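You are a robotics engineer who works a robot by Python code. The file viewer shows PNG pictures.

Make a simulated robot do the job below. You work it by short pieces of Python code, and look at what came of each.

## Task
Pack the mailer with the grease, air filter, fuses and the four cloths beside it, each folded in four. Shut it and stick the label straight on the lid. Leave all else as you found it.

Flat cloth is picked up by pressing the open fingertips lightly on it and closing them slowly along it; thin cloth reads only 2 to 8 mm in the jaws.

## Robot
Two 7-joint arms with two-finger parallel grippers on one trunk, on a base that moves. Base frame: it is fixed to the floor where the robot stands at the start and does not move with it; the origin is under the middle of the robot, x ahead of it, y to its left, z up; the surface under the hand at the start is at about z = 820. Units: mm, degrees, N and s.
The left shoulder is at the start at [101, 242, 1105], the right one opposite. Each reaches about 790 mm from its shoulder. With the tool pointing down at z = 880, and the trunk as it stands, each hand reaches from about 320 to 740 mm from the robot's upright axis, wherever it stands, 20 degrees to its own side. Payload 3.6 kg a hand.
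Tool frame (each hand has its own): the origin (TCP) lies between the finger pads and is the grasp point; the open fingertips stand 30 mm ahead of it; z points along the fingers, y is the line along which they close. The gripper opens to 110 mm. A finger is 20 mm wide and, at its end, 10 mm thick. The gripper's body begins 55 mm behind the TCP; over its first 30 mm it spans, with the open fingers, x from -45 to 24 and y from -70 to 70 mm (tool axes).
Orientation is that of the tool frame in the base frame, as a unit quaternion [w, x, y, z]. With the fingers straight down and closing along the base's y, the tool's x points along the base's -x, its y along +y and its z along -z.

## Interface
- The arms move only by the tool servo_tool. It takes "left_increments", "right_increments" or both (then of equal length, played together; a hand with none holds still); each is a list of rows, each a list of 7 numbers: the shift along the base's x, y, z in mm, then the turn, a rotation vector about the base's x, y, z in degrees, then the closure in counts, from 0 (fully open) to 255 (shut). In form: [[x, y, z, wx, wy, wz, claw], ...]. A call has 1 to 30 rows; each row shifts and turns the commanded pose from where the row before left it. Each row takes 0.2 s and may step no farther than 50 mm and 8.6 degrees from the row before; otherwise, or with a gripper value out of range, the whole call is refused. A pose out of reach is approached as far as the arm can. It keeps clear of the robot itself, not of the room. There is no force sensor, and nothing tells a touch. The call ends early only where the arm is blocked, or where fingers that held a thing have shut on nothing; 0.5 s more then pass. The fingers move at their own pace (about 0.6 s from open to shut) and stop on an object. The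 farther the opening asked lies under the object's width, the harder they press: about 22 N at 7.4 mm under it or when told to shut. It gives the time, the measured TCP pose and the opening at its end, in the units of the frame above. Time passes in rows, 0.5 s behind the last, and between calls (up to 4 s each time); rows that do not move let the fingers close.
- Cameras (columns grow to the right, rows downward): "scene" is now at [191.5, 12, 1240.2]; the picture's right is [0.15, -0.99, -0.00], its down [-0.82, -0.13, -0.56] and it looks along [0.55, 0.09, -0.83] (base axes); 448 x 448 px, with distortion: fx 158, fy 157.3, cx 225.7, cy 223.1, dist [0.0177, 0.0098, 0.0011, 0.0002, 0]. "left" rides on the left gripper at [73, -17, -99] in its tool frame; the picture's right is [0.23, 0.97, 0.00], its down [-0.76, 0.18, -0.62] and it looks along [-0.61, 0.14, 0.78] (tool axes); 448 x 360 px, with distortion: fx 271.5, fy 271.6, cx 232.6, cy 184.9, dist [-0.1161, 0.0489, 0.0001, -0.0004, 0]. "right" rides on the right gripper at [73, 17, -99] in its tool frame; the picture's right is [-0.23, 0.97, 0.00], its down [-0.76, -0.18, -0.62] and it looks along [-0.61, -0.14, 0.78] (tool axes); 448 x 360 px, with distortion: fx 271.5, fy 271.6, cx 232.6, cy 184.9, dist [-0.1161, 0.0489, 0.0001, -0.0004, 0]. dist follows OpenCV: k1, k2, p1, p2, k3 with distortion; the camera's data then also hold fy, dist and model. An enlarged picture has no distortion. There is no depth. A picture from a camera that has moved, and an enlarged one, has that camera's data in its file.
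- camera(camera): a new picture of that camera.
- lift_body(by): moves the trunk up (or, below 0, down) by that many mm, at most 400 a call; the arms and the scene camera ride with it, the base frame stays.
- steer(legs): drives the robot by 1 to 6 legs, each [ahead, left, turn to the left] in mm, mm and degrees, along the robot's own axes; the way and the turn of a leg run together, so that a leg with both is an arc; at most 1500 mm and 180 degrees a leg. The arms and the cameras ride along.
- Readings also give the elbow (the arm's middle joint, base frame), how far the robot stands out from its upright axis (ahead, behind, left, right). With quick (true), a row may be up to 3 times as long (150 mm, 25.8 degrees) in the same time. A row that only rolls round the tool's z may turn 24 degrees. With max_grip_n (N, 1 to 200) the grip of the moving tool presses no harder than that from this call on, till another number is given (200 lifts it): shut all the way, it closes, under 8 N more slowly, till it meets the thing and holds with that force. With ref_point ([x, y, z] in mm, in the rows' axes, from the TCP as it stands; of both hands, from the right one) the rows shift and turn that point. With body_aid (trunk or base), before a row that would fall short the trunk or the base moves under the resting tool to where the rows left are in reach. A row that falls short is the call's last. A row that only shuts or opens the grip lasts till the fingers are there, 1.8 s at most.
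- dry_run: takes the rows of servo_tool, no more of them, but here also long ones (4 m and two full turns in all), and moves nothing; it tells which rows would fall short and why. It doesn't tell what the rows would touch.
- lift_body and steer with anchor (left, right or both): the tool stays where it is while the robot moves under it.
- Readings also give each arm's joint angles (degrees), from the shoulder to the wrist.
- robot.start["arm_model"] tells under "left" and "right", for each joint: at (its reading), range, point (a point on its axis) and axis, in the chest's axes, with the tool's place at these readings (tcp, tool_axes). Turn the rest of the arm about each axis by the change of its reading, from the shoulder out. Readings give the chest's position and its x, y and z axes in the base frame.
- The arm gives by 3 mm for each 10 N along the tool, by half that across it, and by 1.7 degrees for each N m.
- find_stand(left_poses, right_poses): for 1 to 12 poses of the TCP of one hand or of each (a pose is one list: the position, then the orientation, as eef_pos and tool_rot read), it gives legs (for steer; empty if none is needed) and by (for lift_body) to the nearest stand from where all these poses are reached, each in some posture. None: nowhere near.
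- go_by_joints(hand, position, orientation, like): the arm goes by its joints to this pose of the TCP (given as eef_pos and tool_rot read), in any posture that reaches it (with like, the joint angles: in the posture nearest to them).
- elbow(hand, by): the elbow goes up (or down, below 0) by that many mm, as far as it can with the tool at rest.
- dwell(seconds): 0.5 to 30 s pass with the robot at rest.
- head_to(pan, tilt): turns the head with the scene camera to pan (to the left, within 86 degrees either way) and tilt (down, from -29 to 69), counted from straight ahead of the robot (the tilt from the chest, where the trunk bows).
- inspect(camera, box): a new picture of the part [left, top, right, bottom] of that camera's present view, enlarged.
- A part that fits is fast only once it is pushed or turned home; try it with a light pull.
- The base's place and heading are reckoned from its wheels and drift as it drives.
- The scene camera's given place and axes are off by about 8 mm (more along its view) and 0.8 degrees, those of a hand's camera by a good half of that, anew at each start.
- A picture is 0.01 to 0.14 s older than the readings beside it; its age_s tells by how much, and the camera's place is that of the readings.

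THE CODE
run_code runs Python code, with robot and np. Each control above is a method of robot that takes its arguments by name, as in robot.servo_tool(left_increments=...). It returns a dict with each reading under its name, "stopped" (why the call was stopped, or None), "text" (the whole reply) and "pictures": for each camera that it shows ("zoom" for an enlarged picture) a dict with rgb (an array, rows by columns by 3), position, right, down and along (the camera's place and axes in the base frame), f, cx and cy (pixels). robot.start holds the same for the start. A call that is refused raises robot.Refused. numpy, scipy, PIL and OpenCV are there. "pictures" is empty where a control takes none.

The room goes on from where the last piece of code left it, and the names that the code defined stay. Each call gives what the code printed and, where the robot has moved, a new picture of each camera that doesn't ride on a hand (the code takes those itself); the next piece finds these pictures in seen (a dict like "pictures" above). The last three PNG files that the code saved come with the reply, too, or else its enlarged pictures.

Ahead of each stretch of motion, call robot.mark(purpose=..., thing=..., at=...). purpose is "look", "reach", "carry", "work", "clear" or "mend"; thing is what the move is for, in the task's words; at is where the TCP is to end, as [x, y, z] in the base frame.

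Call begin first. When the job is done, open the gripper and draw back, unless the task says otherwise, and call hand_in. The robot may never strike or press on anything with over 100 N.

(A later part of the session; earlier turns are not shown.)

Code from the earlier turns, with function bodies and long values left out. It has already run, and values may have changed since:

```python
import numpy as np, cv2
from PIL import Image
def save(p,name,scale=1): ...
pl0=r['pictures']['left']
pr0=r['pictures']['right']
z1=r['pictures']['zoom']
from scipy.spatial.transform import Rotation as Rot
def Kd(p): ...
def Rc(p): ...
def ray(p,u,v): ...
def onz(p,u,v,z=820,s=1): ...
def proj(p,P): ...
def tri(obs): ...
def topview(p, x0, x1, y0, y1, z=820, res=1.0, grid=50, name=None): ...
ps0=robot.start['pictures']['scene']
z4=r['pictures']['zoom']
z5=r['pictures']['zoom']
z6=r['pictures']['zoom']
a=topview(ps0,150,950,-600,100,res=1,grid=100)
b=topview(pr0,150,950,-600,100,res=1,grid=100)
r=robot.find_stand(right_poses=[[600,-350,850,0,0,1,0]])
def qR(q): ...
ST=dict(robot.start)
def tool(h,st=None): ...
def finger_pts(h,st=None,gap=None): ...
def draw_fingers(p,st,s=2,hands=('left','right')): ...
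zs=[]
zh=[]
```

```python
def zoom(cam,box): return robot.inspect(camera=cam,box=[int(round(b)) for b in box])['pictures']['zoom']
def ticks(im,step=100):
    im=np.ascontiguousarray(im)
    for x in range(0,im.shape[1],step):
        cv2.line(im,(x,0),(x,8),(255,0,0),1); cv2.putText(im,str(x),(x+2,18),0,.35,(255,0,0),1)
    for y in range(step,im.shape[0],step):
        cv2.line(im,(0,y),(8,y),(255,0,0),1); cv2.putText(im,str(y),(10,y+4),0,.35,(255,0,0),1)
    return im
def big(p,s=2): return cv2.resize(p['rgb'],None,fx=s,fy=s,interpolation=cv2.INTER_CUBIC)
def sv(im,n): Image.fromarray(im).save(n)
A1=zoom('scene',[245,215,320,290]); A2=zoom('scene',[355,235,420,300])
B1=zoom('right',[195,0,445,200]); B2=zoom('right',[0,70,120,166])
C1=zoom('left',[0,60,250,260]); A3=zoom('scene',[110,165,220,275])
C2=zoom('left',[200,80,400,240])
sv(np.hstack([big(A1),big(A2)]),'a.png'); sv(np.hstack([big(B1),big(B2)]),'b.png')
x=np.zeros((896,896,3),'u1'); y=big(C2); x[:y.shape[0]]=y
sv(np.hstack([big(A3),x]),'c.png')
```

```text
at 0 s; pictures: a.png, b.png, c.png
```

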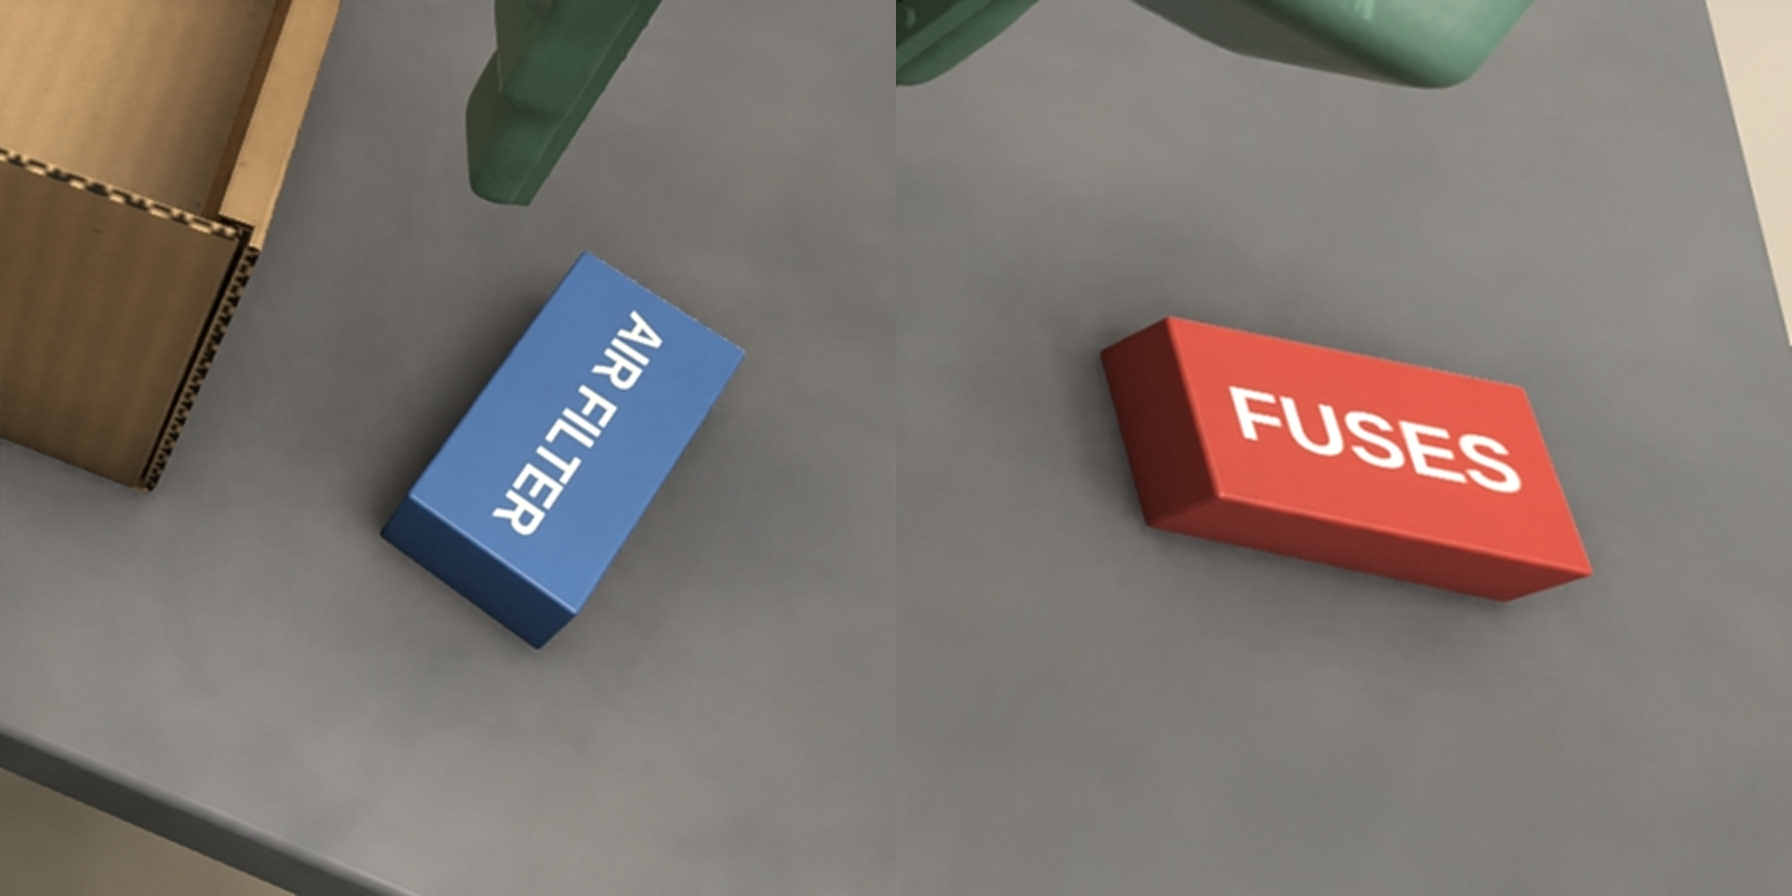

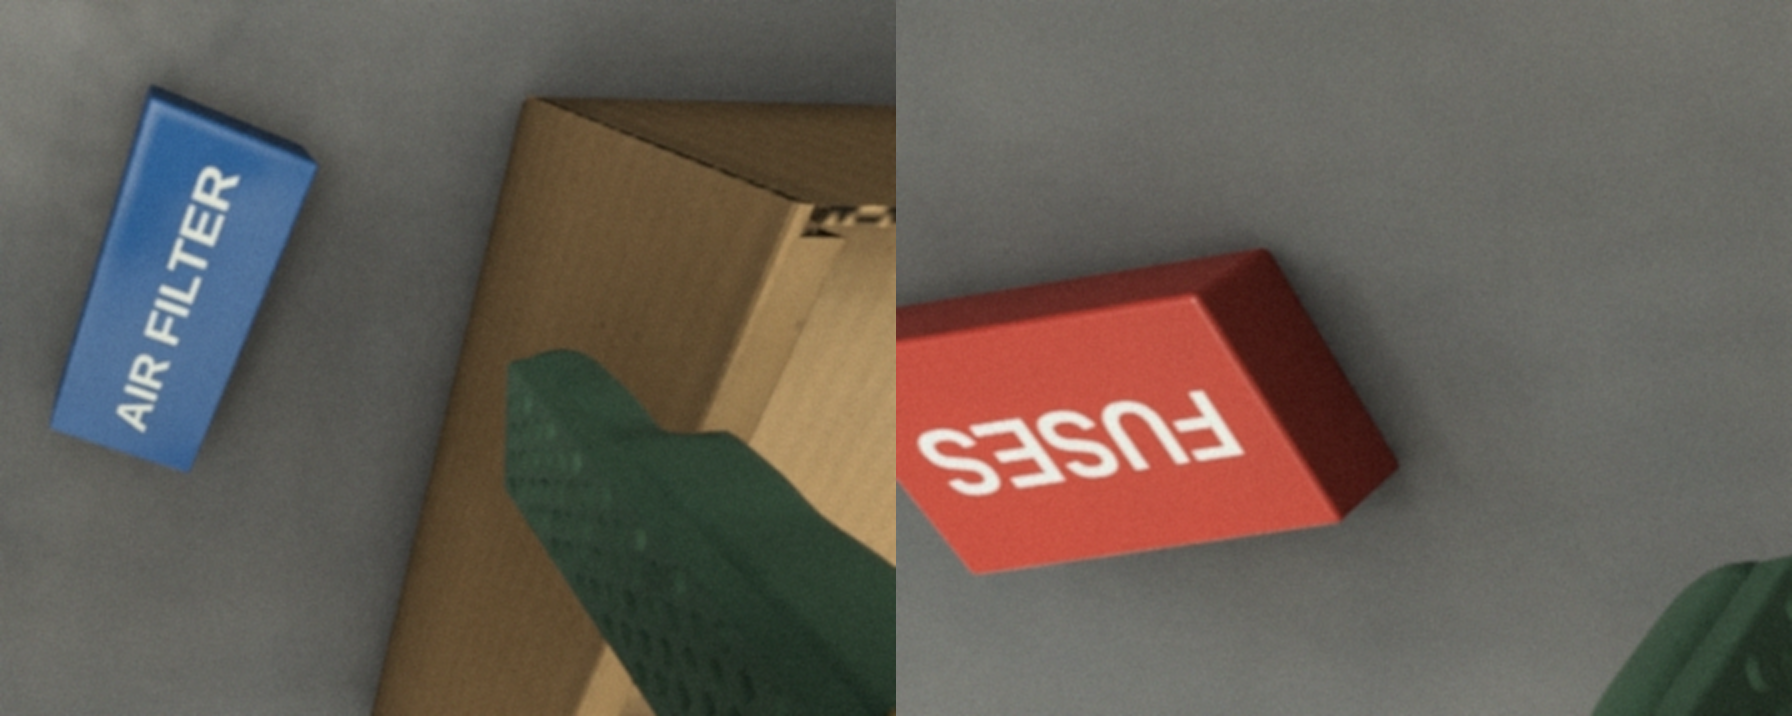

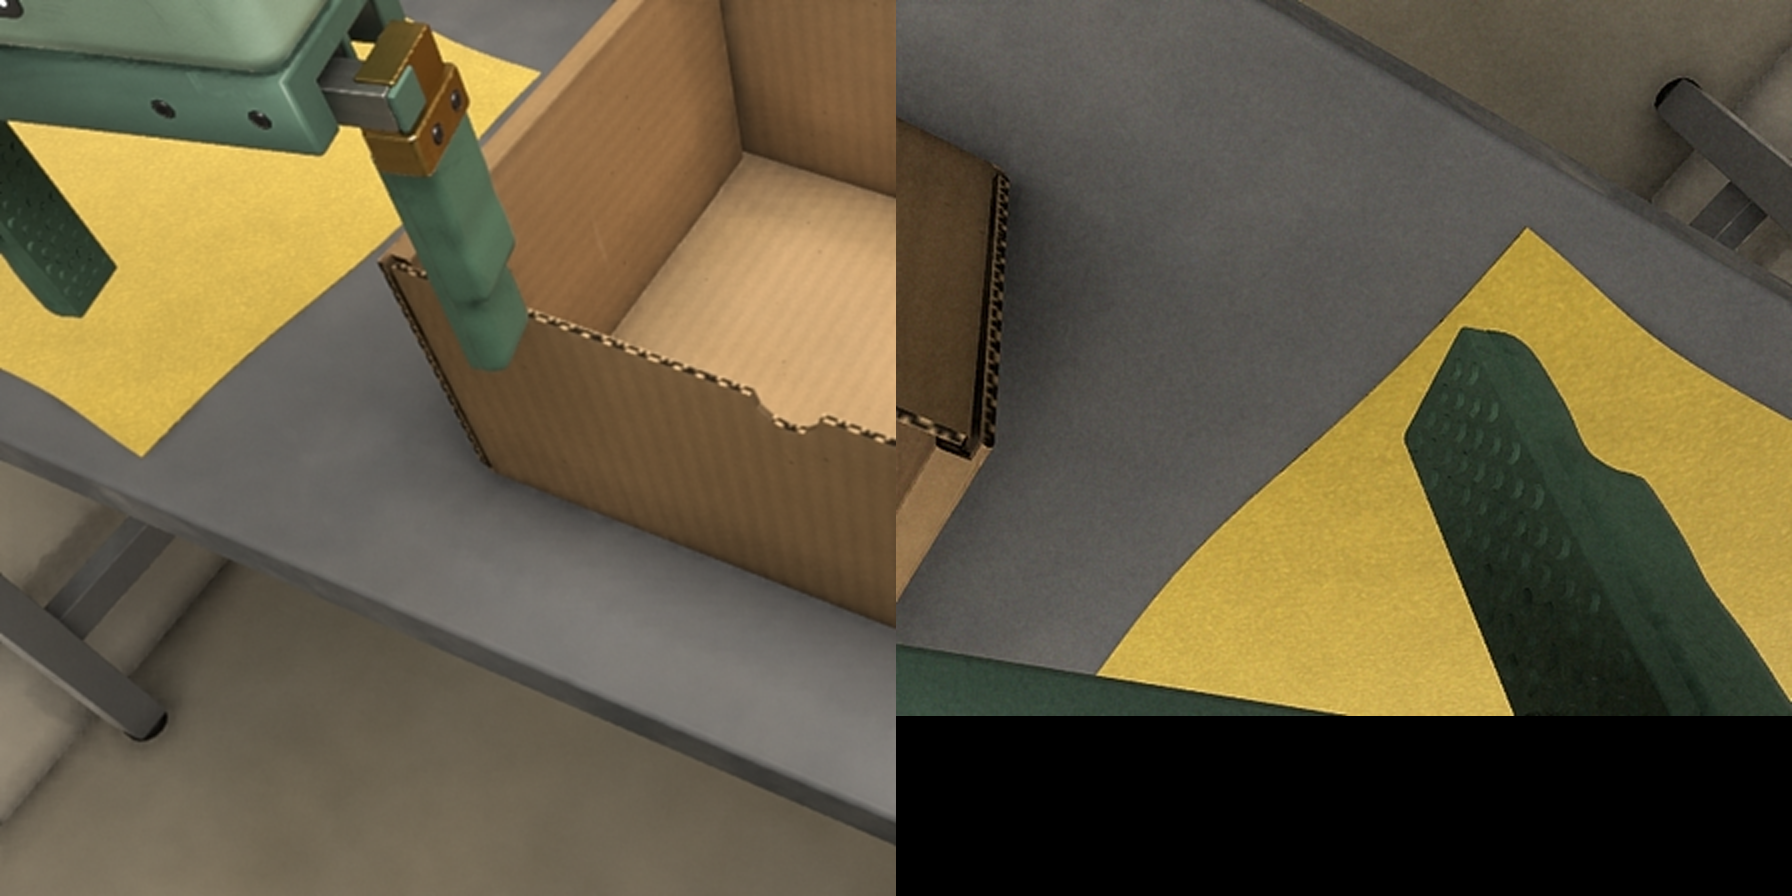

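```python
from scipy.optimize import least_squares
OBS=[]  # (cam,pic,u,v,key,sigma_px_native)
def px(u,v,s): return ((u+.5)/s-.5,(v+.5)/s-.5)
def ob(cam,p,u,v,s,key,sig=0.4): OBS.append((cam,p,*px(u,v,s),key,sig))
def tip(h,sy,sx,st): 
    P,R=tool(h,st); return ('tip',h,tuple(P+R.apply([sx*9.5,sy*st[h+'_finger_gap']/2,29.5])))
S0=dict(robot.start)
ob('scene',zs[0],186,246,1,tip('left',1,1,S0));ob('scene',zs[0],234,176,1,tip('left',1,-1,S0));ob('scene',zs[1],147,236,1,tip('left',-1,1,S0),.8)
ob('scene',zs[2],192,270,1,tip('right',1,1,S0));ob('scene',zs[3],146,259,1,tip('right',-1,1,S0));ob('scene',zs[3],119,165,1,tip('right',-1,-1,S0))
ob('left',zh[0],190,80,1,tip('left',1,1,S0),.8);ob('left',zh[0],142,169,1,tip('left',1,-1,S0),.8);ob('left',zh[1],323,101,1,tip('left',-1,1,S0),.8);ob('left',zh[1],323,213,1,tip('left',-1,-1,S0),.8)
ob('right',zh[2],188,49,1,tip('right',1,1,S0),.8);ob('right',zh[2],184,180,1,tip('right',1,-1,S0),.8);ob('right',zh[3],218,49,1,tip('right',-1,1,S0),.8);ob('right',zh[3],276,154,1,tip('right',-1,-1,S0),.8)
for k,a,b in [('aFL',(585,251),(190,472)),('aFR',(746,351),(50,428)),('aNR',(578,613),(151,96)),('aNL',(411,494),(319,166)),('aNRb',(538,651),(152,85)),('aNLb',(379,535),(303,148)),('bFRb',(150,491),(530,98)),('bFRt',(262,250),(797,203))]:
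    ob('scene',A1,*a,2,k);ob('right',B1,*b,2,k,.7)
for k,a,b in [('fFL',(272,316),(444,522)),('fNL',(323,496),(297,295)),('fFR',(626,386),(80,574)),('fNLb',(252,526),(371,248)),('fFLb',(204,353),(504,466))]:
    ob('scene',A2,*a,2,k);ob('right',B2,*b,2,k,.7)
for k,a,b in [('bFLb',(487,467),(110,168)),('bFLt',(379,260),(98,445)),('yNR',(142,458),(631,227))]:
    ob('scene',A3,*a,2,k);ob('left',C2,*b,2,k,.7)
ZC={'aNRb':0.5,'aNLb':0.5,'bFRb':1,'fNLb':.5,'fFLb':.5,'bFLb':1,'yNR':2}
SAME=[('aFL','aFR'),('aFL','aNR'),('aFL','aNL'),('fFL','fNL'),('fFL','fFR'),('bFRt','bFLt')]
VERT=[('aNR','aNRb'),('aNL','aNLb'),('fFL','fFLb'),('fNL','fNLb'),('bFRb','bFRt'),('bFLb','bFLt')]
CAL={c:np.zeros(6) for c in('scene','left','right')}; OFF={'left':np.zeros(3),'right':np.zeros(3)}; ZT=820.
ZPRI=[820,10]
def fix(p,cam,cal=None,off=None):
    cal=(cal or CAL)[cam]; R=Rc(p); q=dict(p)
    q['position']=np.array(p['position'],float)+R.T@cal[:3]
    if cam!='scene': q['position']=q['position']+(off or OFF)[cam]
    R2=Rot.from_rotvec(np.radians(cal[3:])).as_matrix()@R
    q['right'],q['down'],q['along']=R2
    return q
PTS={}
def BA(verbose=True):
    global ZT
    keys=sorted({o[4] for o in OBS if isinstance(o[4],str)})
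    for k in keys:
        if k not in PTS:
            oo=[(fix(o[1],o[0]),o[2],o[3]) for o in OBS if o[4]==k]
            PTS[k]=tri(oo)[0] if len(oo)>1 else onz(*oo[0])
    x0=np.concatenate([CAL['scene'],CAL['left'],CAL['right'],OFF['left'],OFF['right'],[ZT]]+[PTS[k] for k in keys])
    def un(x): return {'scene':x[:6],'left':x[6:12],'right':x[12:18]},{'left':x[18:21],'right':x[21:24]},x[24],{k:x[25+3*i:28+3*i] for i,k in enumerate(keys)}
    def res(x):
        cal,off,zt,P=un(x); r=[]
        for cam,p,u,v,k,sig in OBS:
            X=P[k] if isinstance(k,str) else np.array(k[2])+off[k[1]]
            f0=158 if cam=='scene' else 271.5
            r+=list((proj(fix(p,cam,cal,off),X)[0]-[u,v])*f0/p['f']/sig)
        r+=list(cal['scene']/[7,7,12,.8,.8,.8]); r+=list(cal['left']/[4,4,7,.5,.5,.5]); r+=list(cal['right']/[4,4,7,.5,.5,.5])
        r+=list(off['left']/2.5)+list(off['right']/2.5); r.append((zt-ZPRI[0])/ZPRI[1])
        for k,dz in ZC.items(): r.append((P[k][2]-zt-dz)/.7)
        for a,b in SAME: r.append((P[a][2]-P[b][2])/.7)
        for a,b in VERT: r+=list((P[a][:2]-P[b][:2])/1.)
        return np.array(r)
    s=least_squares(res,x0,loss='soft_l1',f_scale=2)
    cal,off,zt,P=un(s.x); CAL.update(cal);OFF.update(off);PTS.update(P);ZT=zt
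    if verbose:
        np.set_printoptions(precision=1,suppress=True,linewidth=150)
        print('cost',s.cost,'zt',zt); print({k:v.round(2).tolist() for k,v in CAL.items()}); print(OFF)
        for k in keys: print(k,P[k],end='; ')
        r=res(s.x)[:2*len(OBS)].reshape(-1,2); print('\nbig',[(o[0],o[4] if isinstance(o[4],str) else o[4][1],rr.round(1).tolist()) for o,rr in zip(OBS,r) if np.abs(rr).max()>2])
BA()
```

```text
cost 12.837096780408432 zt 820.2518819328213
{'scene': [8.37, 8.32, 11.24, 0.5, 0.13, -0.1], 'left': [-0.37, -0.4, -5.23, 0.05, 0.38, -0.15], 'right': [2.08, 1.49, 14.23, -0.13, 0.41, 0.5]}
{'left': array([ 0.4, -1.1,  3.9]), 'right': array([-0.1,  2.2, -2.5])}
aFL [ 429.9 -147.3  844.2]; aFR [ 409.2 -180.7  844.2]; aNL [ 363.9 -105.5  844.3]; aNLb [ 363.9 -105.6  820.6]; aNR [ 342.6 -138.7  844.3]; aNRb [ 342.9 -138.5  820.7]; bFLb [435.3 216.5 821.2]; bFLt [435.4 216.5 933.9]; bFRb [365.5 -53.6 821.5]; bFRt [365.1 -54.8 934. ]; fFL [ 400.4 -337.   838. ]; fFLb [ 400.3 -337.   820.7]; fFR [ 395.9 -395.3  838.1]; fNL [ 366.3 -334.5  838. ]; fNLb [ 366.4 -334.6  820.8]; yNR [420.  348.5 822.2]; 
big []
at 0 s; pictures: none, as the robot has not moved
```

```python
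from scipy.spatial.transform import Slerp
R0=Rot.from_quat([0,1,0,0])
def down(yaw=0,pitch=0,roll=0):
    # pitch>0: fingers lean forward (along hand's heading); roll>0: fingers lean to hand's left
    return Rot.from_euler('z',yaw,degrees=True)*Rot.from_euler('x',roll,degrees=True)*Rot.from_euler('y',-pitch,degrees=True)*R0
def cl(gap): return float(np.clip(255*(1-gap/110),0,255))
CMD={h:[*tool(h),0.] for h in('left','right')}
def upd(r):
    for k,v in r.items():
        if k not in('pictures',): ST[k]=v
def resync(hs=('left','right')):
    for h in hs: CMD[h][0],CMD[h][1]=tool(h)
def show():
    s=f"t={ST['t']} stopped={ST.get('stopped')}"
    for h in('left','right'):
        P,R=tool(h); e=P-CMD[h][0]; er=np.degrees((R*CMD[h][1].inv()).as_rotvec())
        s+=f"\n {h}: {P} err {e.round(1)} rot err {er.round(1)} gap {ST[h+'_finger_gap']} elbow {ST[h+'_elbow']} q {ST[h+'_joint angles']}"
    s+=f"\n base {ST['robot x, y, heading']} chest {ST['chest position']} out {ST['stands out']}"
    print(s)
def dense(start,wps,v,w,blend):
    # wps: (pos,R,claw[,speed]); returns time-param samples
    K=[start]; 
    for wp in wps:
        p=K[-1][0] if wp[0] is None else np.array(wp[0],float); R=K[-1][1] if len(wp)<2 or wp[1] is None else wp[1]; c=K[-1][2] if len(wp)<3 or wp[2] is None else wp[2]
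        K.append([p,R,c,wp[3] if len(wp)>3 else v])
    T=[0]
    for a,b in zip(K[:-1],K[1:]):
        T.append(T[-1]+max(np.linalg.norm(b[0]-a[0])/b[3],np.degrees((b[1]*a[1].inv()).magnitude())/w,abs(b[2]-a[2])/90,.05))
    return K,np.array(T)
def sample(K,T,n,blend,ease=1.0):
    # n rows; ease-in/out by smoothing the time law, corners rounded by 'blend' rows
    sl=Slerp(T,Rot.concatenate([k[1] for k in K])); P=np.array([k[0] for k in K]); C=np.array([k[2] for k in K])
    tt=(np.arange(n)+.5); vel=np.minimum(1,np.minimum(tt,n-tt)/(ease+.5)); s=np.cumsum(vel); s=s/s[-1]*T[-1]
    out=[]
    for t in s:
        b=min(blend,t,T[-1]-t); ts=np.clip(t+np.linspace(-b,b,9),0,T[-1])
        p=np.array([np.interp(ts,T,P[:,i]).mean() for i in range(3)])
        out.append([p,sl([min(t,T[-1])])[0],float(np.interp(t,T,C))])
    return out
def torows(start,S):
    rows=[];a=start
    for b in S:
        rows.append([*(b[0]-a[0]),*np.degrees((b[1]*a[1].inv()).as_rotvec()),b[2]]); a=b
    return [[round(float(x),3) for x in r] for r in rows]
def plan(left=None,right=None,v=42,w=7.5,blend=.8,ease=1.0):
    D={h:dense(CMD[h],wps,v,w,blend) for h,wps in(('left',left),('right',right)) if wps}
    n=int(np.ceil(max(T[-1] for K,T in D.values())+ease))
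    while True:
        S={h:sample(K,T,n,blend,ease) for h,(K,T) in D.items()}
        rows={h:torows(CMD[h],S[h]) for h in S}
        if all(np.linalg.norm(r[:3])<49.5 and np.linalg.norm(r[3:6])<8.5 for h in rows for r in rows[h]): return S,rows
        n+=1
def dry(left=None,right=None,**k):
    S,rows=plan(left,right,**k); n=len(next(iter(rows.values())))
    if n>30:
        idx=np.unique(np.linspace(0,n-1,30).round().astype(int)); rows={h:torows(CMD[h],[S[h][i] for i in idx]) for h in S}
    r=robot.dry_run(**{h+'_increments':rows[h] for h in rows}); print(n,'rows:',r['text']); return r
LOG=[]
def play(S,rows,quiet=False,**kw):
    n=len(next(iter(rows.values())))
    for i in range(0,n,30):
        r=robot.servo_tool(**{h+'_increments':rows[h][i:i+30] for h in rows},**kw); upd(r)
        for h in S: CMD[h]=list(S[h][min(i+30,n)-1])
        LOG.append({k:v for k,v in r.items() if k!='pictures'})
        if r['stopped']: print('STOPPED',r['text']); break
    if not quiet: show()
    return r
def go(left=None,right=None,v=42,w=7.5,blend=.8,ease=1.0,quiet=False,**kw):
    return play(*plan(left,right,v,w,blend,ease),quiet=quiet,**kw)
def grip(left=None,right=None,quiet=False,**kw):
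    S={h:[[CMD[h][0],CMD[h][1],c] for c in np.atleast_1d(cs)] for h,cs in(('left',left),('right',right)) if cs is not None}
    return play(S,{h:torows(CMD[h],S[h]) for h in S},quiet=quiet,**kw)
def cam(c): return robot.camera(camera=c)['pictures'][c]
wp=[([520,-385,1000],down(-15),cl(80))]
dry(right=wp)
robot.mark(purpose='reach',thing='grease',at=[520,-385,1000])
r=go(right=wp)
print(r['text']); print(r['pictures'].keys())
ps1=cam('scene'); pr1=cam('right'); S1=dict(ST)
sv(big(ps1,2.5),'a.png'); sv(big(pr1,2),'b.png')
```

```text
8 rows: every row is in reach
t=2.2 stopped=None
 left: [393.  216.5 983.5] err [-0.3  0.   0.4] rot err [-0.   0.1  0. ] gap 110.0 elbow [295.9, 485.2, 1133.9] q [110.3, 56.2, -83.4, 131.2, 142.6, -120.1, 117.2]
 right: [ 519.7 -384.9  999.7] err [-0.3  0.1 -0.3] rot err [-0.  -0.2 -0.2] gap 81.0 elbow [257.0, -505.9, 1165.2] q [126.6, 62.8, -106.3, 94.6, -117.4, 115.0, -172.3]
 base [-1.3, 3.2, 0.1] chest [81.6, 0.1, 1109.5] out [570.0, 270.0, 550.0, 580.0]
t: 2.2
left_eef_pos: [393.0, 216.5, 983.5]
left_tool_rot: [-0.003, -0.003, 1.0, 0.004]
left_finger_gap: 110.0
left_joint angles: [110.3, 56.2, -83.4, 131.2, 142.6, -120.1, 117.2]
left_elbow: [295.9, 485.2, 1133.9]
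right_eef_pos: [519.7, -384.9, 999.7]
right_tool_rot: [0.002, 0.132, 0.991, 0.0]
right_finger_gap: 81.0
right_joint angles: [126.6, 62.8, -106.3, 94.6, -117.4, 115.0, -172.3]
right_elbow: [257.0, -505.9, 1165.2]
right joints allow a turn about the tool's z of: [360.0, 0.0]
trunk travel left (down, up): [-223.0, 541.0]
robot x, y, heading: [-1.3, 3.2, 0.1]
stands out: [570.0, 270.0, 550.0, 580.0]
chest position: [81.6, 0.1, 1109.5]
chest axes: [[0.9742, 0.0, -0.2258], [0.0, 1.0, 0.0001], [0.2258, -0.0001, 0.9742]]
head pan, tilt: [8.9, 55.8]
dict_keys([])
at 2 s; pictures: scene, a.png, b.png
```

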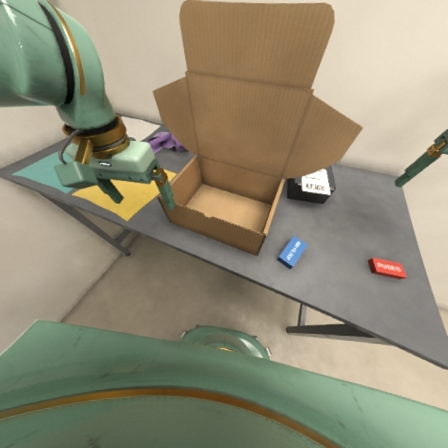

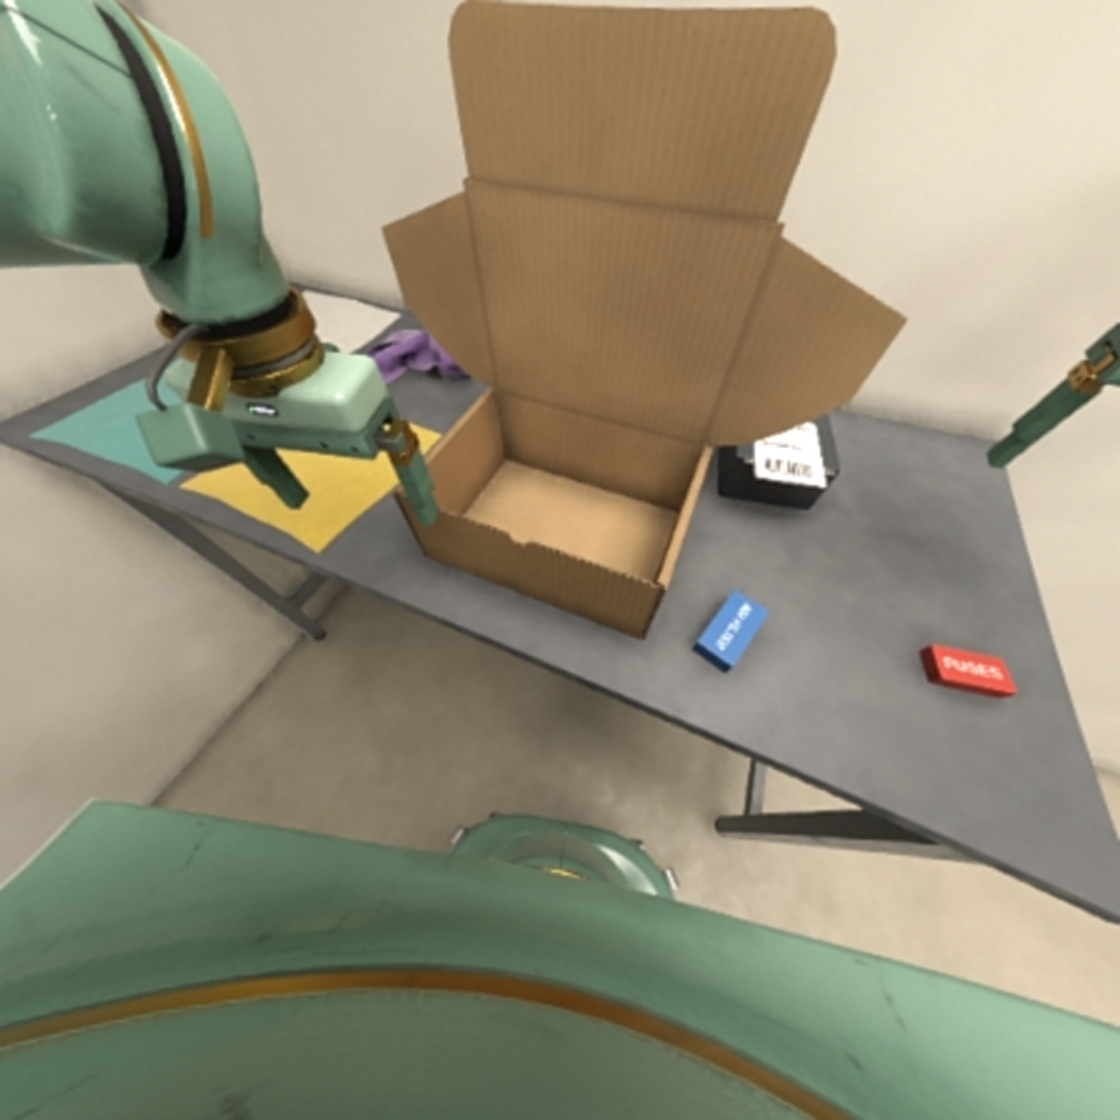

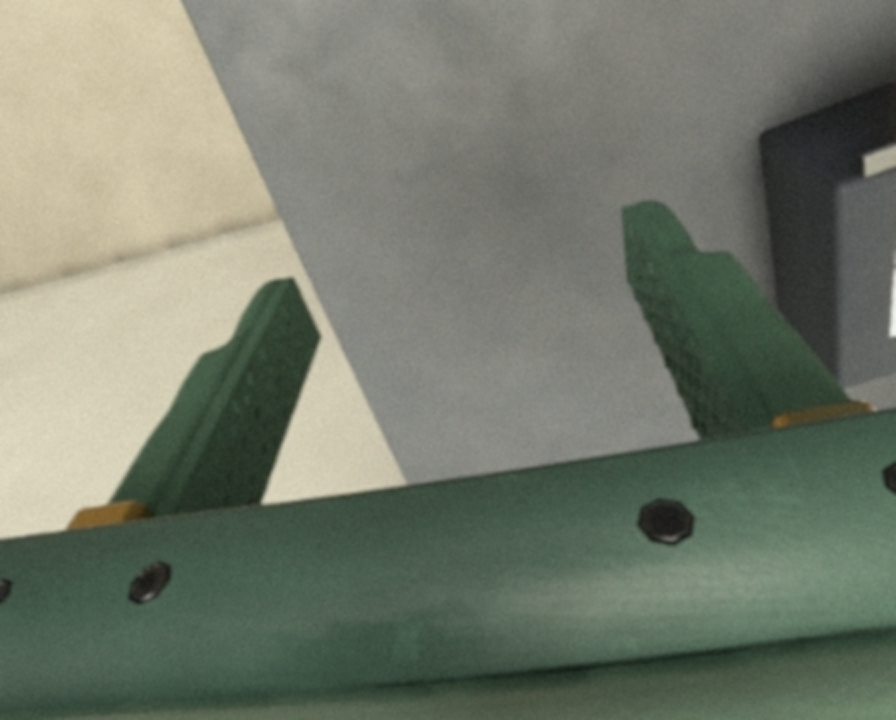

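```python
D1=zoom('scene',[275,150,350,225]); D2=zoom('scene',[165,160,285,280]); 
sv(np.hstack([big(D1),big(D2)]),'a.png')
D3=zoom('right',[323,20,448,220]); sv(big(D3),'b.png')
C3=zoom('left',[0,70,230,254]); sv(big(C3),'c.png')
```

```text
at 2 s; pictures: a.png, b.png, c.png
```

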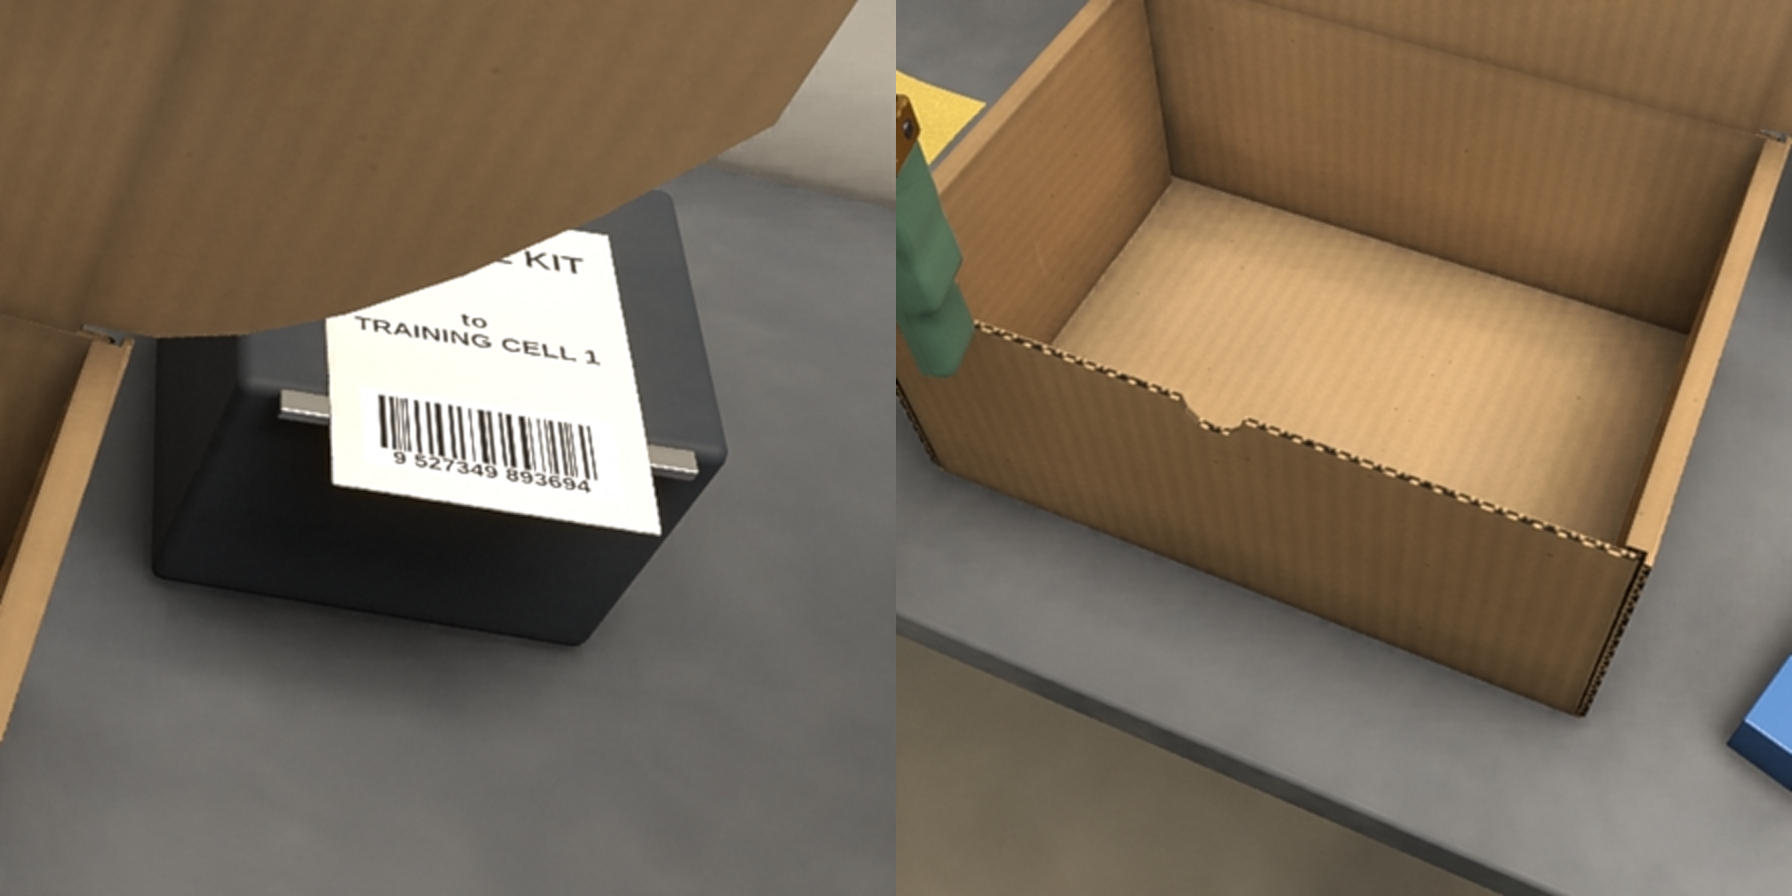

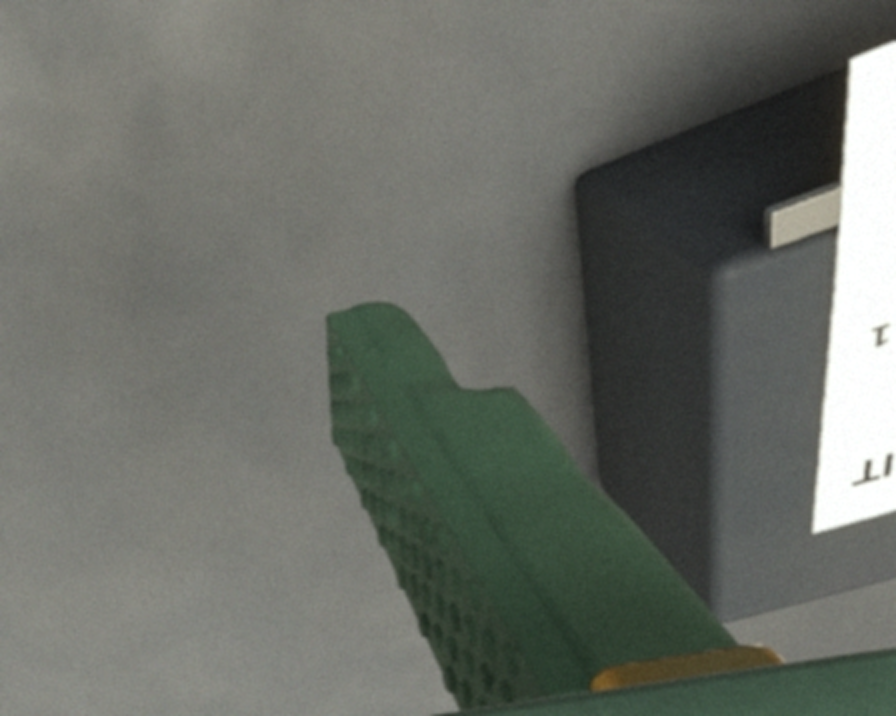

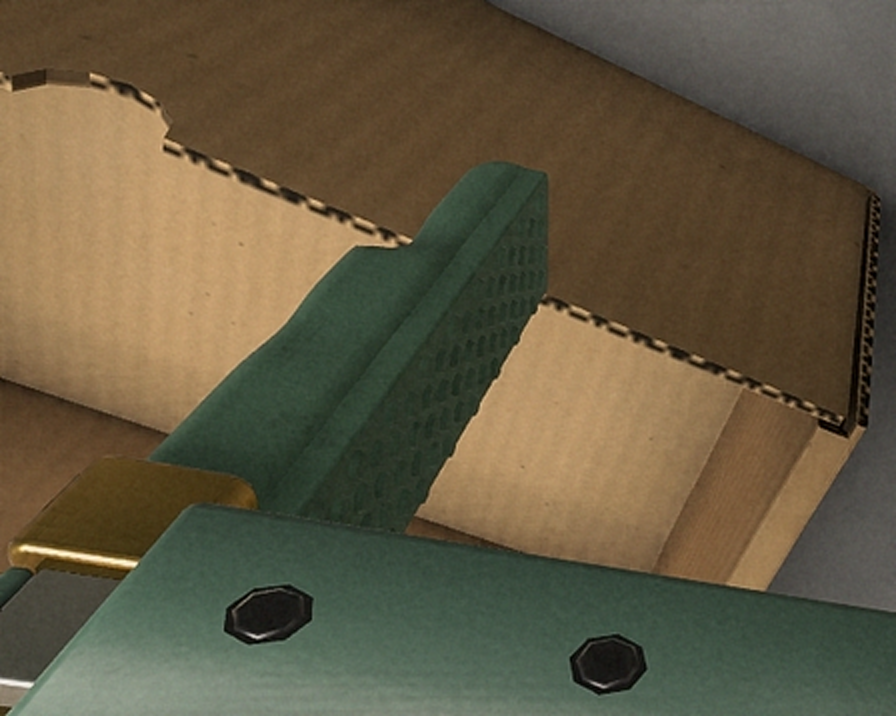

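```python
robot.mark(purpose='look',thing='grease',at=[520,-385,1000])
r=robot.head_to(pan=-55,tilt=45); upd(r); ps2=cam('scene'); S2=dict(ST); sv(big(ps2,2.5),'a.png'); show()
print({k:v for k,v in ps2.items() if k!='rgb'})
```

```text
t=4.0 stopped=None
 left: [393.1 216.6 983.3] err [-0.2  0.1  0.2] rot err [-0.   0.1  0. ] gap 110.0 elbow [295.9, 485.2, 1133.9] q [110.3, 56.2, -83.4, 131.2, 142.6, -120.1, 117.2]
 right: [ 519.9 -384.7  999.6] err [-0.1  0.3 -0.4] rot err [-0.  -0.2 -0.2] gap 81.0 elbow [257.0, -505.9, 1165.2] q [126.6, 62.8, -106.3, 94.7, -117.4, 115.1, -172.2]
 base [-1.3, 3.2, 0.1] chest [81.8, 0.1, 1109.5] out [570.0, 270.0, 550.0, 580.0]
{'position': array([ 166.1,  -72.6, 1256. ]), 'right': array([-0.8, -0.6,  0. ]), 'down': array([-0.4,  0.6, -0.7]), 'along': array([ 0.4, -0.6, -0.7]), 'f': 158.0, 'cx': 225.7, 'cy': 223.1, 'fy': 157.3, 'dist': array([0., 0., 0., 0., 0.]), 'model': 'radial', 'age_s': 0.075}
at 4 s; pictures: scene, a.png
```

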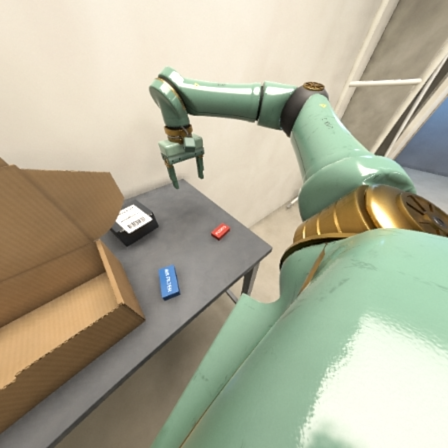

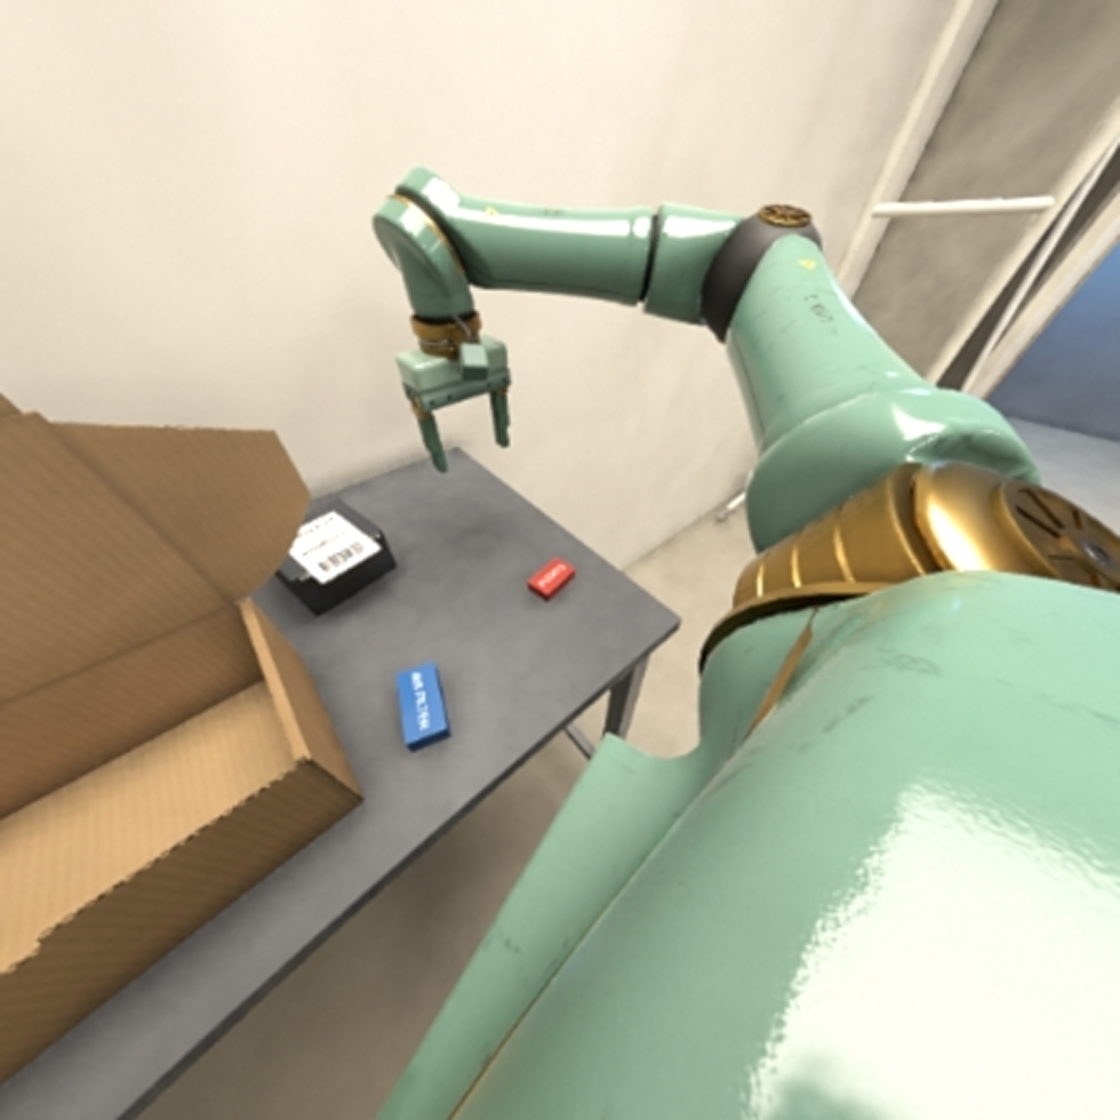

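```python
E1=zoom('scene',[95,130,215,250]); E2=zoom('scene',[85,210,245,370]); E3=zoom('scene',[0,140,140,280])
sv(np.hstack([big(E1),big(E2)]),'a.png'); sv(big(E3),'b.png')
```

```text
at 4 s; pictures: a.png, b.png
```

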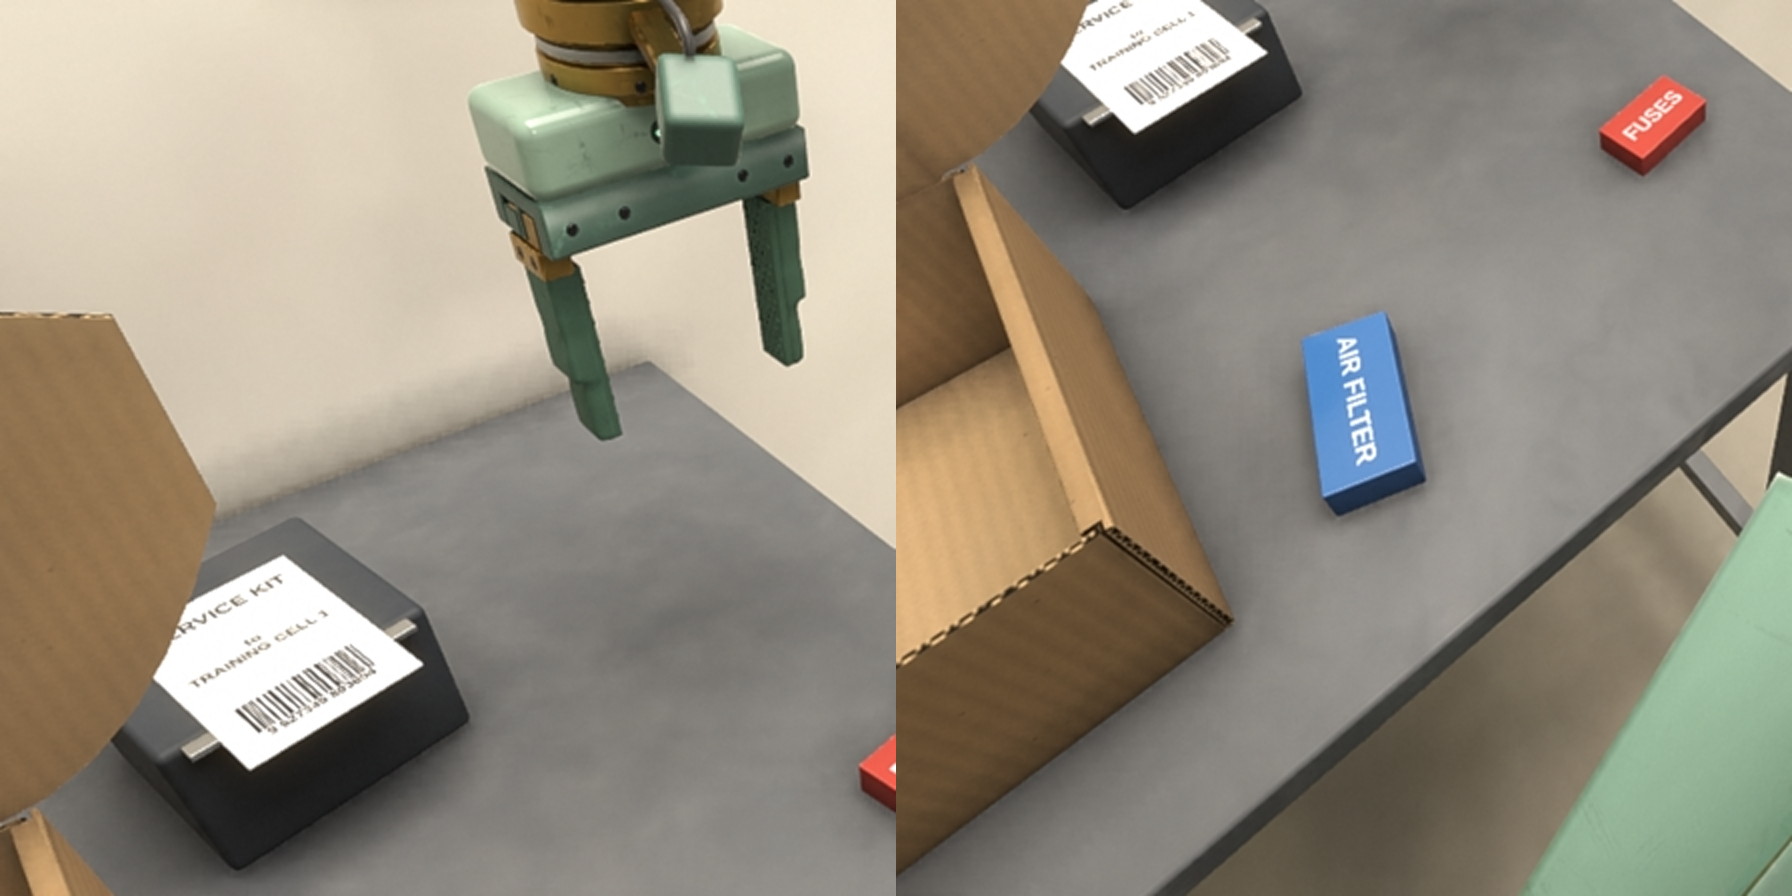

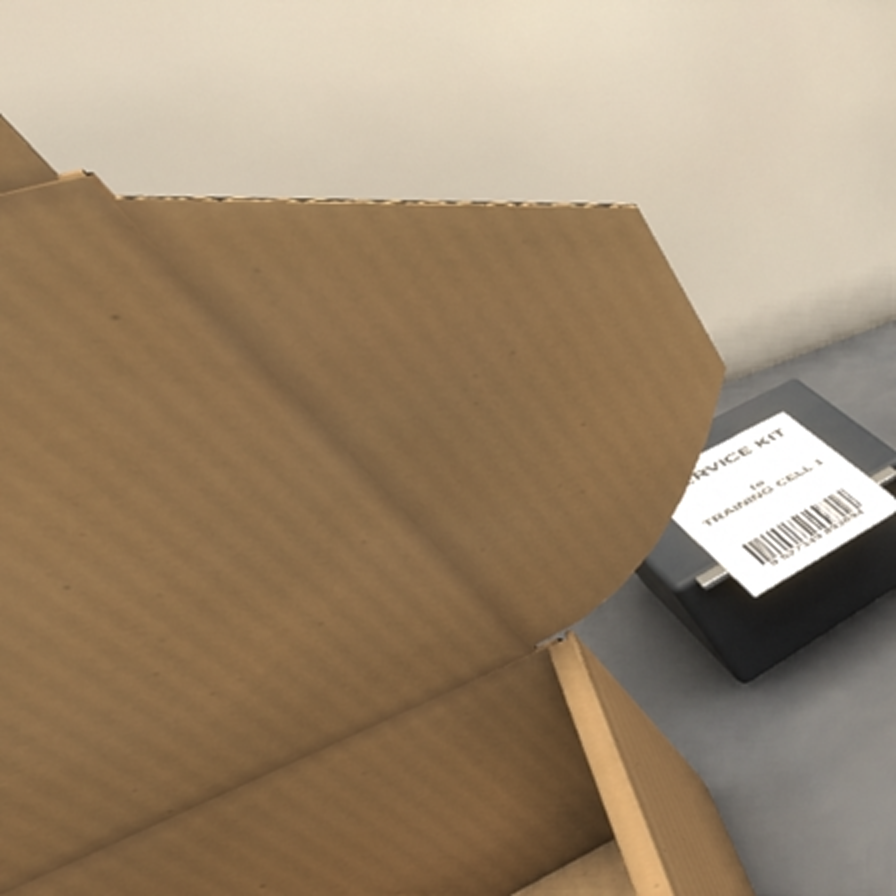

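```python
ob('scene',E1,622,434,2,tip('right',1,1,S2)); ob('scene',E1,783,365,2,tip('right',-1,1,S2)); ob('scene',E1,764,348,2,tip('right',-1,-1,S2))
ob('right',D3,327,314,2,tip('right',1,1,S1),.8); ob('right',D3,332,438,2,tip('right',1,-1,S1),.8)
for k,(u,v) in dict(aFL=(1301,340),aFR=(1385,311),aNL=(1323,498),aNR=(1417,458),aNLb=(1337,516),aNRb=(1426,482),fFL=(1599,128),fNL=(1639,160),fFR=(1666,73),fNLb=(1643,176),fFLb=(1602,147),bFRb=(1234,622),bFRt=(1113,528),bBRt=(976,166)).items(): ob('scene',E2,u-896,v,2,k)
for k,a,b,c in [('lNR',(661,535),(423,663),(850,58)),('lFR',(607,236),(284,555),(813,533)),('lNL',(333,484),(250,769),None),('barR',(697,452),(409,618),(770,210)),('barL',(281,408),(190,757),None),('dNRb',(583,645),(470,719),(577,176)),('dNLb',(154,574),(238,870),None),('wR2',(777,125),(216,504),None)]:
    if k.startswith('bar'): continue
    ob('scene',D1,*a,2,k); ob('scene',E1,*b,2,k)
    if c: ob('right',D3,*c,2,k,.7)
ob('scene',D1,133,343,2,'bBRt')
ob('scene',z4,830,455,2,'wR1');ob('scene',E3,638,205,2,'wR1')
ob('scene',z4,651,311,2,'lidR');ob('scene',E3,90,172,2,'lidR')
ob('scene',z4,646,330,2,'wR0');ob('scene',E3,118,198,2,'wR0')
ZC.update(dNRb=1,dNLb=1); SAME+= [('bFRt','bBRt'),('lNR','lNL')]
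BA()
for n,(u,v) in dict(BLt=(299,131),BRt=(765,255),FLt=(93,352),FRt=(665,555),BLi=(308,137),BRi=(745,255)).items(): print(n,onz(fix(z1,'scene'),u,v,934,2))
for n,(u,v) in dict(bl=(327,282),br=(694,393)).items(): print(n,onz(fix(z1,'scene'),u,v,823,2))
```

```text
cost 28.492282729812015 zt 822.3087480439083
{'scene': [8.1, 9.54, 11.66, 0.36, 0.11, 0.27], 'left': [0.03, -0.42, -5.24, 0.06, 0.51, -0.1], 'right': [2.41, 1.47, 14.59, -0.06, 0.48, 0.82]}
{'left': array([-1.4, -1.6,  3.3]), 'right': array([ 0.3,  2.9, -2. ])}
aFL [ 430.4 -146.7  845.4]; aFR [ 409.9 -180.2  845.4]; aNL [ 364.2 -105.5  845.4]; aNLb [ 364.2 -105.6  822.6]; aNR [ 343.3 -138.8  845.6]; aNRb [ 343.4 -138.4  822.7]; bBRt [ 553.2 -102.5  934.2]; bFLb [432.7 215.4 823.2]; bFLt [432.9 215.7 934.3]; bFRb [365.6 -54.  823.4]; bFRt [365.3 -54.5 934.3]; dNLb [ 593.  -144.4  823.3]; dNRb [ 584.7 -259.4  823.8]; fFL [ 401.8 -336.2  840.1]; fFLb [ 401.6 -336.3  822.8]; fFR [ 397.6 -394.8  840. ]; fNL [ 367.7 -333.4  840.1]; fNLb [ 367.7 -333.7  823. ]; lFR [ 665.9 -245.2  897.4]; lNL [ 557.  -162.2  896.8]; lNR [ 553.  -237.4  896.9]; lidR [ 561.5  -91.  1122.4]; wR0 [ 560.1  -91.5 1115.6]; wR1 [ 538.5 -193.2 1077. ]; wR2 [ 527.7 -189.3 1018.2]; yNR [417.2 345.9 824.2]; 
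big []
BLt [622.3 164.7 934. ]
BRt [ 555.5 -102.1  934. ]
FLt [434.9 214.8 934. ]
FRt [367.3 -54.3 934. ]
BLi [617.4 158.  934. ]
BRi [553.8 -91.9 934. ]
bl [616.7 160.4 823. ]
br [555.3 -92.3 823. ]
at 4 s; pictures: none, as the robot has not moved
```

```python
TH=-14.2
ea=np.array([np.cos(np.radians(TH)),np.sin(np.radians(TH)),0]); eb=np.array([-ea[1],ea[0],0]); ez=np.array([0,0,1.])
BO=np.array([365.4,-54.3,0])
def B(a,b,z): return BO+a*ea+b*eb+z*ez
def toB(P): P=np.array(P)-BO; return np.stack([P@ea,P@eb,P@ez],-1)
ac=np.mean([PTS[k] for k in('aFL','aFR','aNL','aNR')],0)-OFF['right']; print(ac)
wp=[([430,-230,985],down(35),cl(100)),([ac[0],ac[1],925],down(58),cl(100))]
dry(right=wp+[([ac[0],ac[1],861],None,None),([ac[0],ac[1],1010],None,None),(B(112,44,1010),down(76),None),(B(112,44,866),None,None)])
robot.mark(purpose='look',thing='mailer',at=[520,-385,1000])
r=robot.head_to(pan=12,tilt=52); upd(r)
robot.mark(purpose='reach',thing='air filter',at=[float(ac[0]),float(ac[1]),861])
go(right=wp)
ps=cam('scene'); pr=cam('right'); S3=dict(ST)
def mark(p,c,P,s=2,im=None,col=(255,0,0)):
    im=big(p,s) if im is None else im
    for u,v in (proj(fix(p,c),P)+.5)*s-.5:
        if np.isfinite(u) and abs(u)+abs(v)<1e4: cv2.circle(im,(int(round(u)),int(round(v))),4,col,1)
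    return im
sv(mark(pr,'right',[PTS[k] for k in('aFL','aFR','aNL','aNR','bFRb','bFRt')]),'b.png')
```

```text
[ 386.6 -145.7  847.5]
23 rows: right hand would fall short: row 5, 6, 7, 15, 16, 17, 18, 19 (row 5: joint 3, 7 at its end (1 is at the shoulder); short by 26.0 mm and 8.0 degrees; another posture of the arm reaches the last pose; with body_aid the robot looks for a place from which the rows are in reach)
t=7.3 stopped=None
 left: [392.9 216.7 983.5] err [-0.4  0.2  0.4] rot err [0. 0. 0.] gap 110.0 elbow [295.9, 484.9, 1133.0] q [110.6, 56.2, -83.3, 131.2, 142.9, -120.3, 117.4]
 right: [ 473.7 -305.5  992. ] err [  87.1 -159.8   67. ] rot err [  0.   -0.5 -48.1] gap 92.8 elbow [247.1, -466.0, 1267.1] q [157.7, 48.8, -146.8, 112.0, -86.3, 82.9, -172.6]
 base [-1.3, 3.2, 0.1] chest [82.0, 0.2, 1108.4] out [520.0, 270.0, 550.0, 540.0]
at 7 s; pictures: scene, b.png
```

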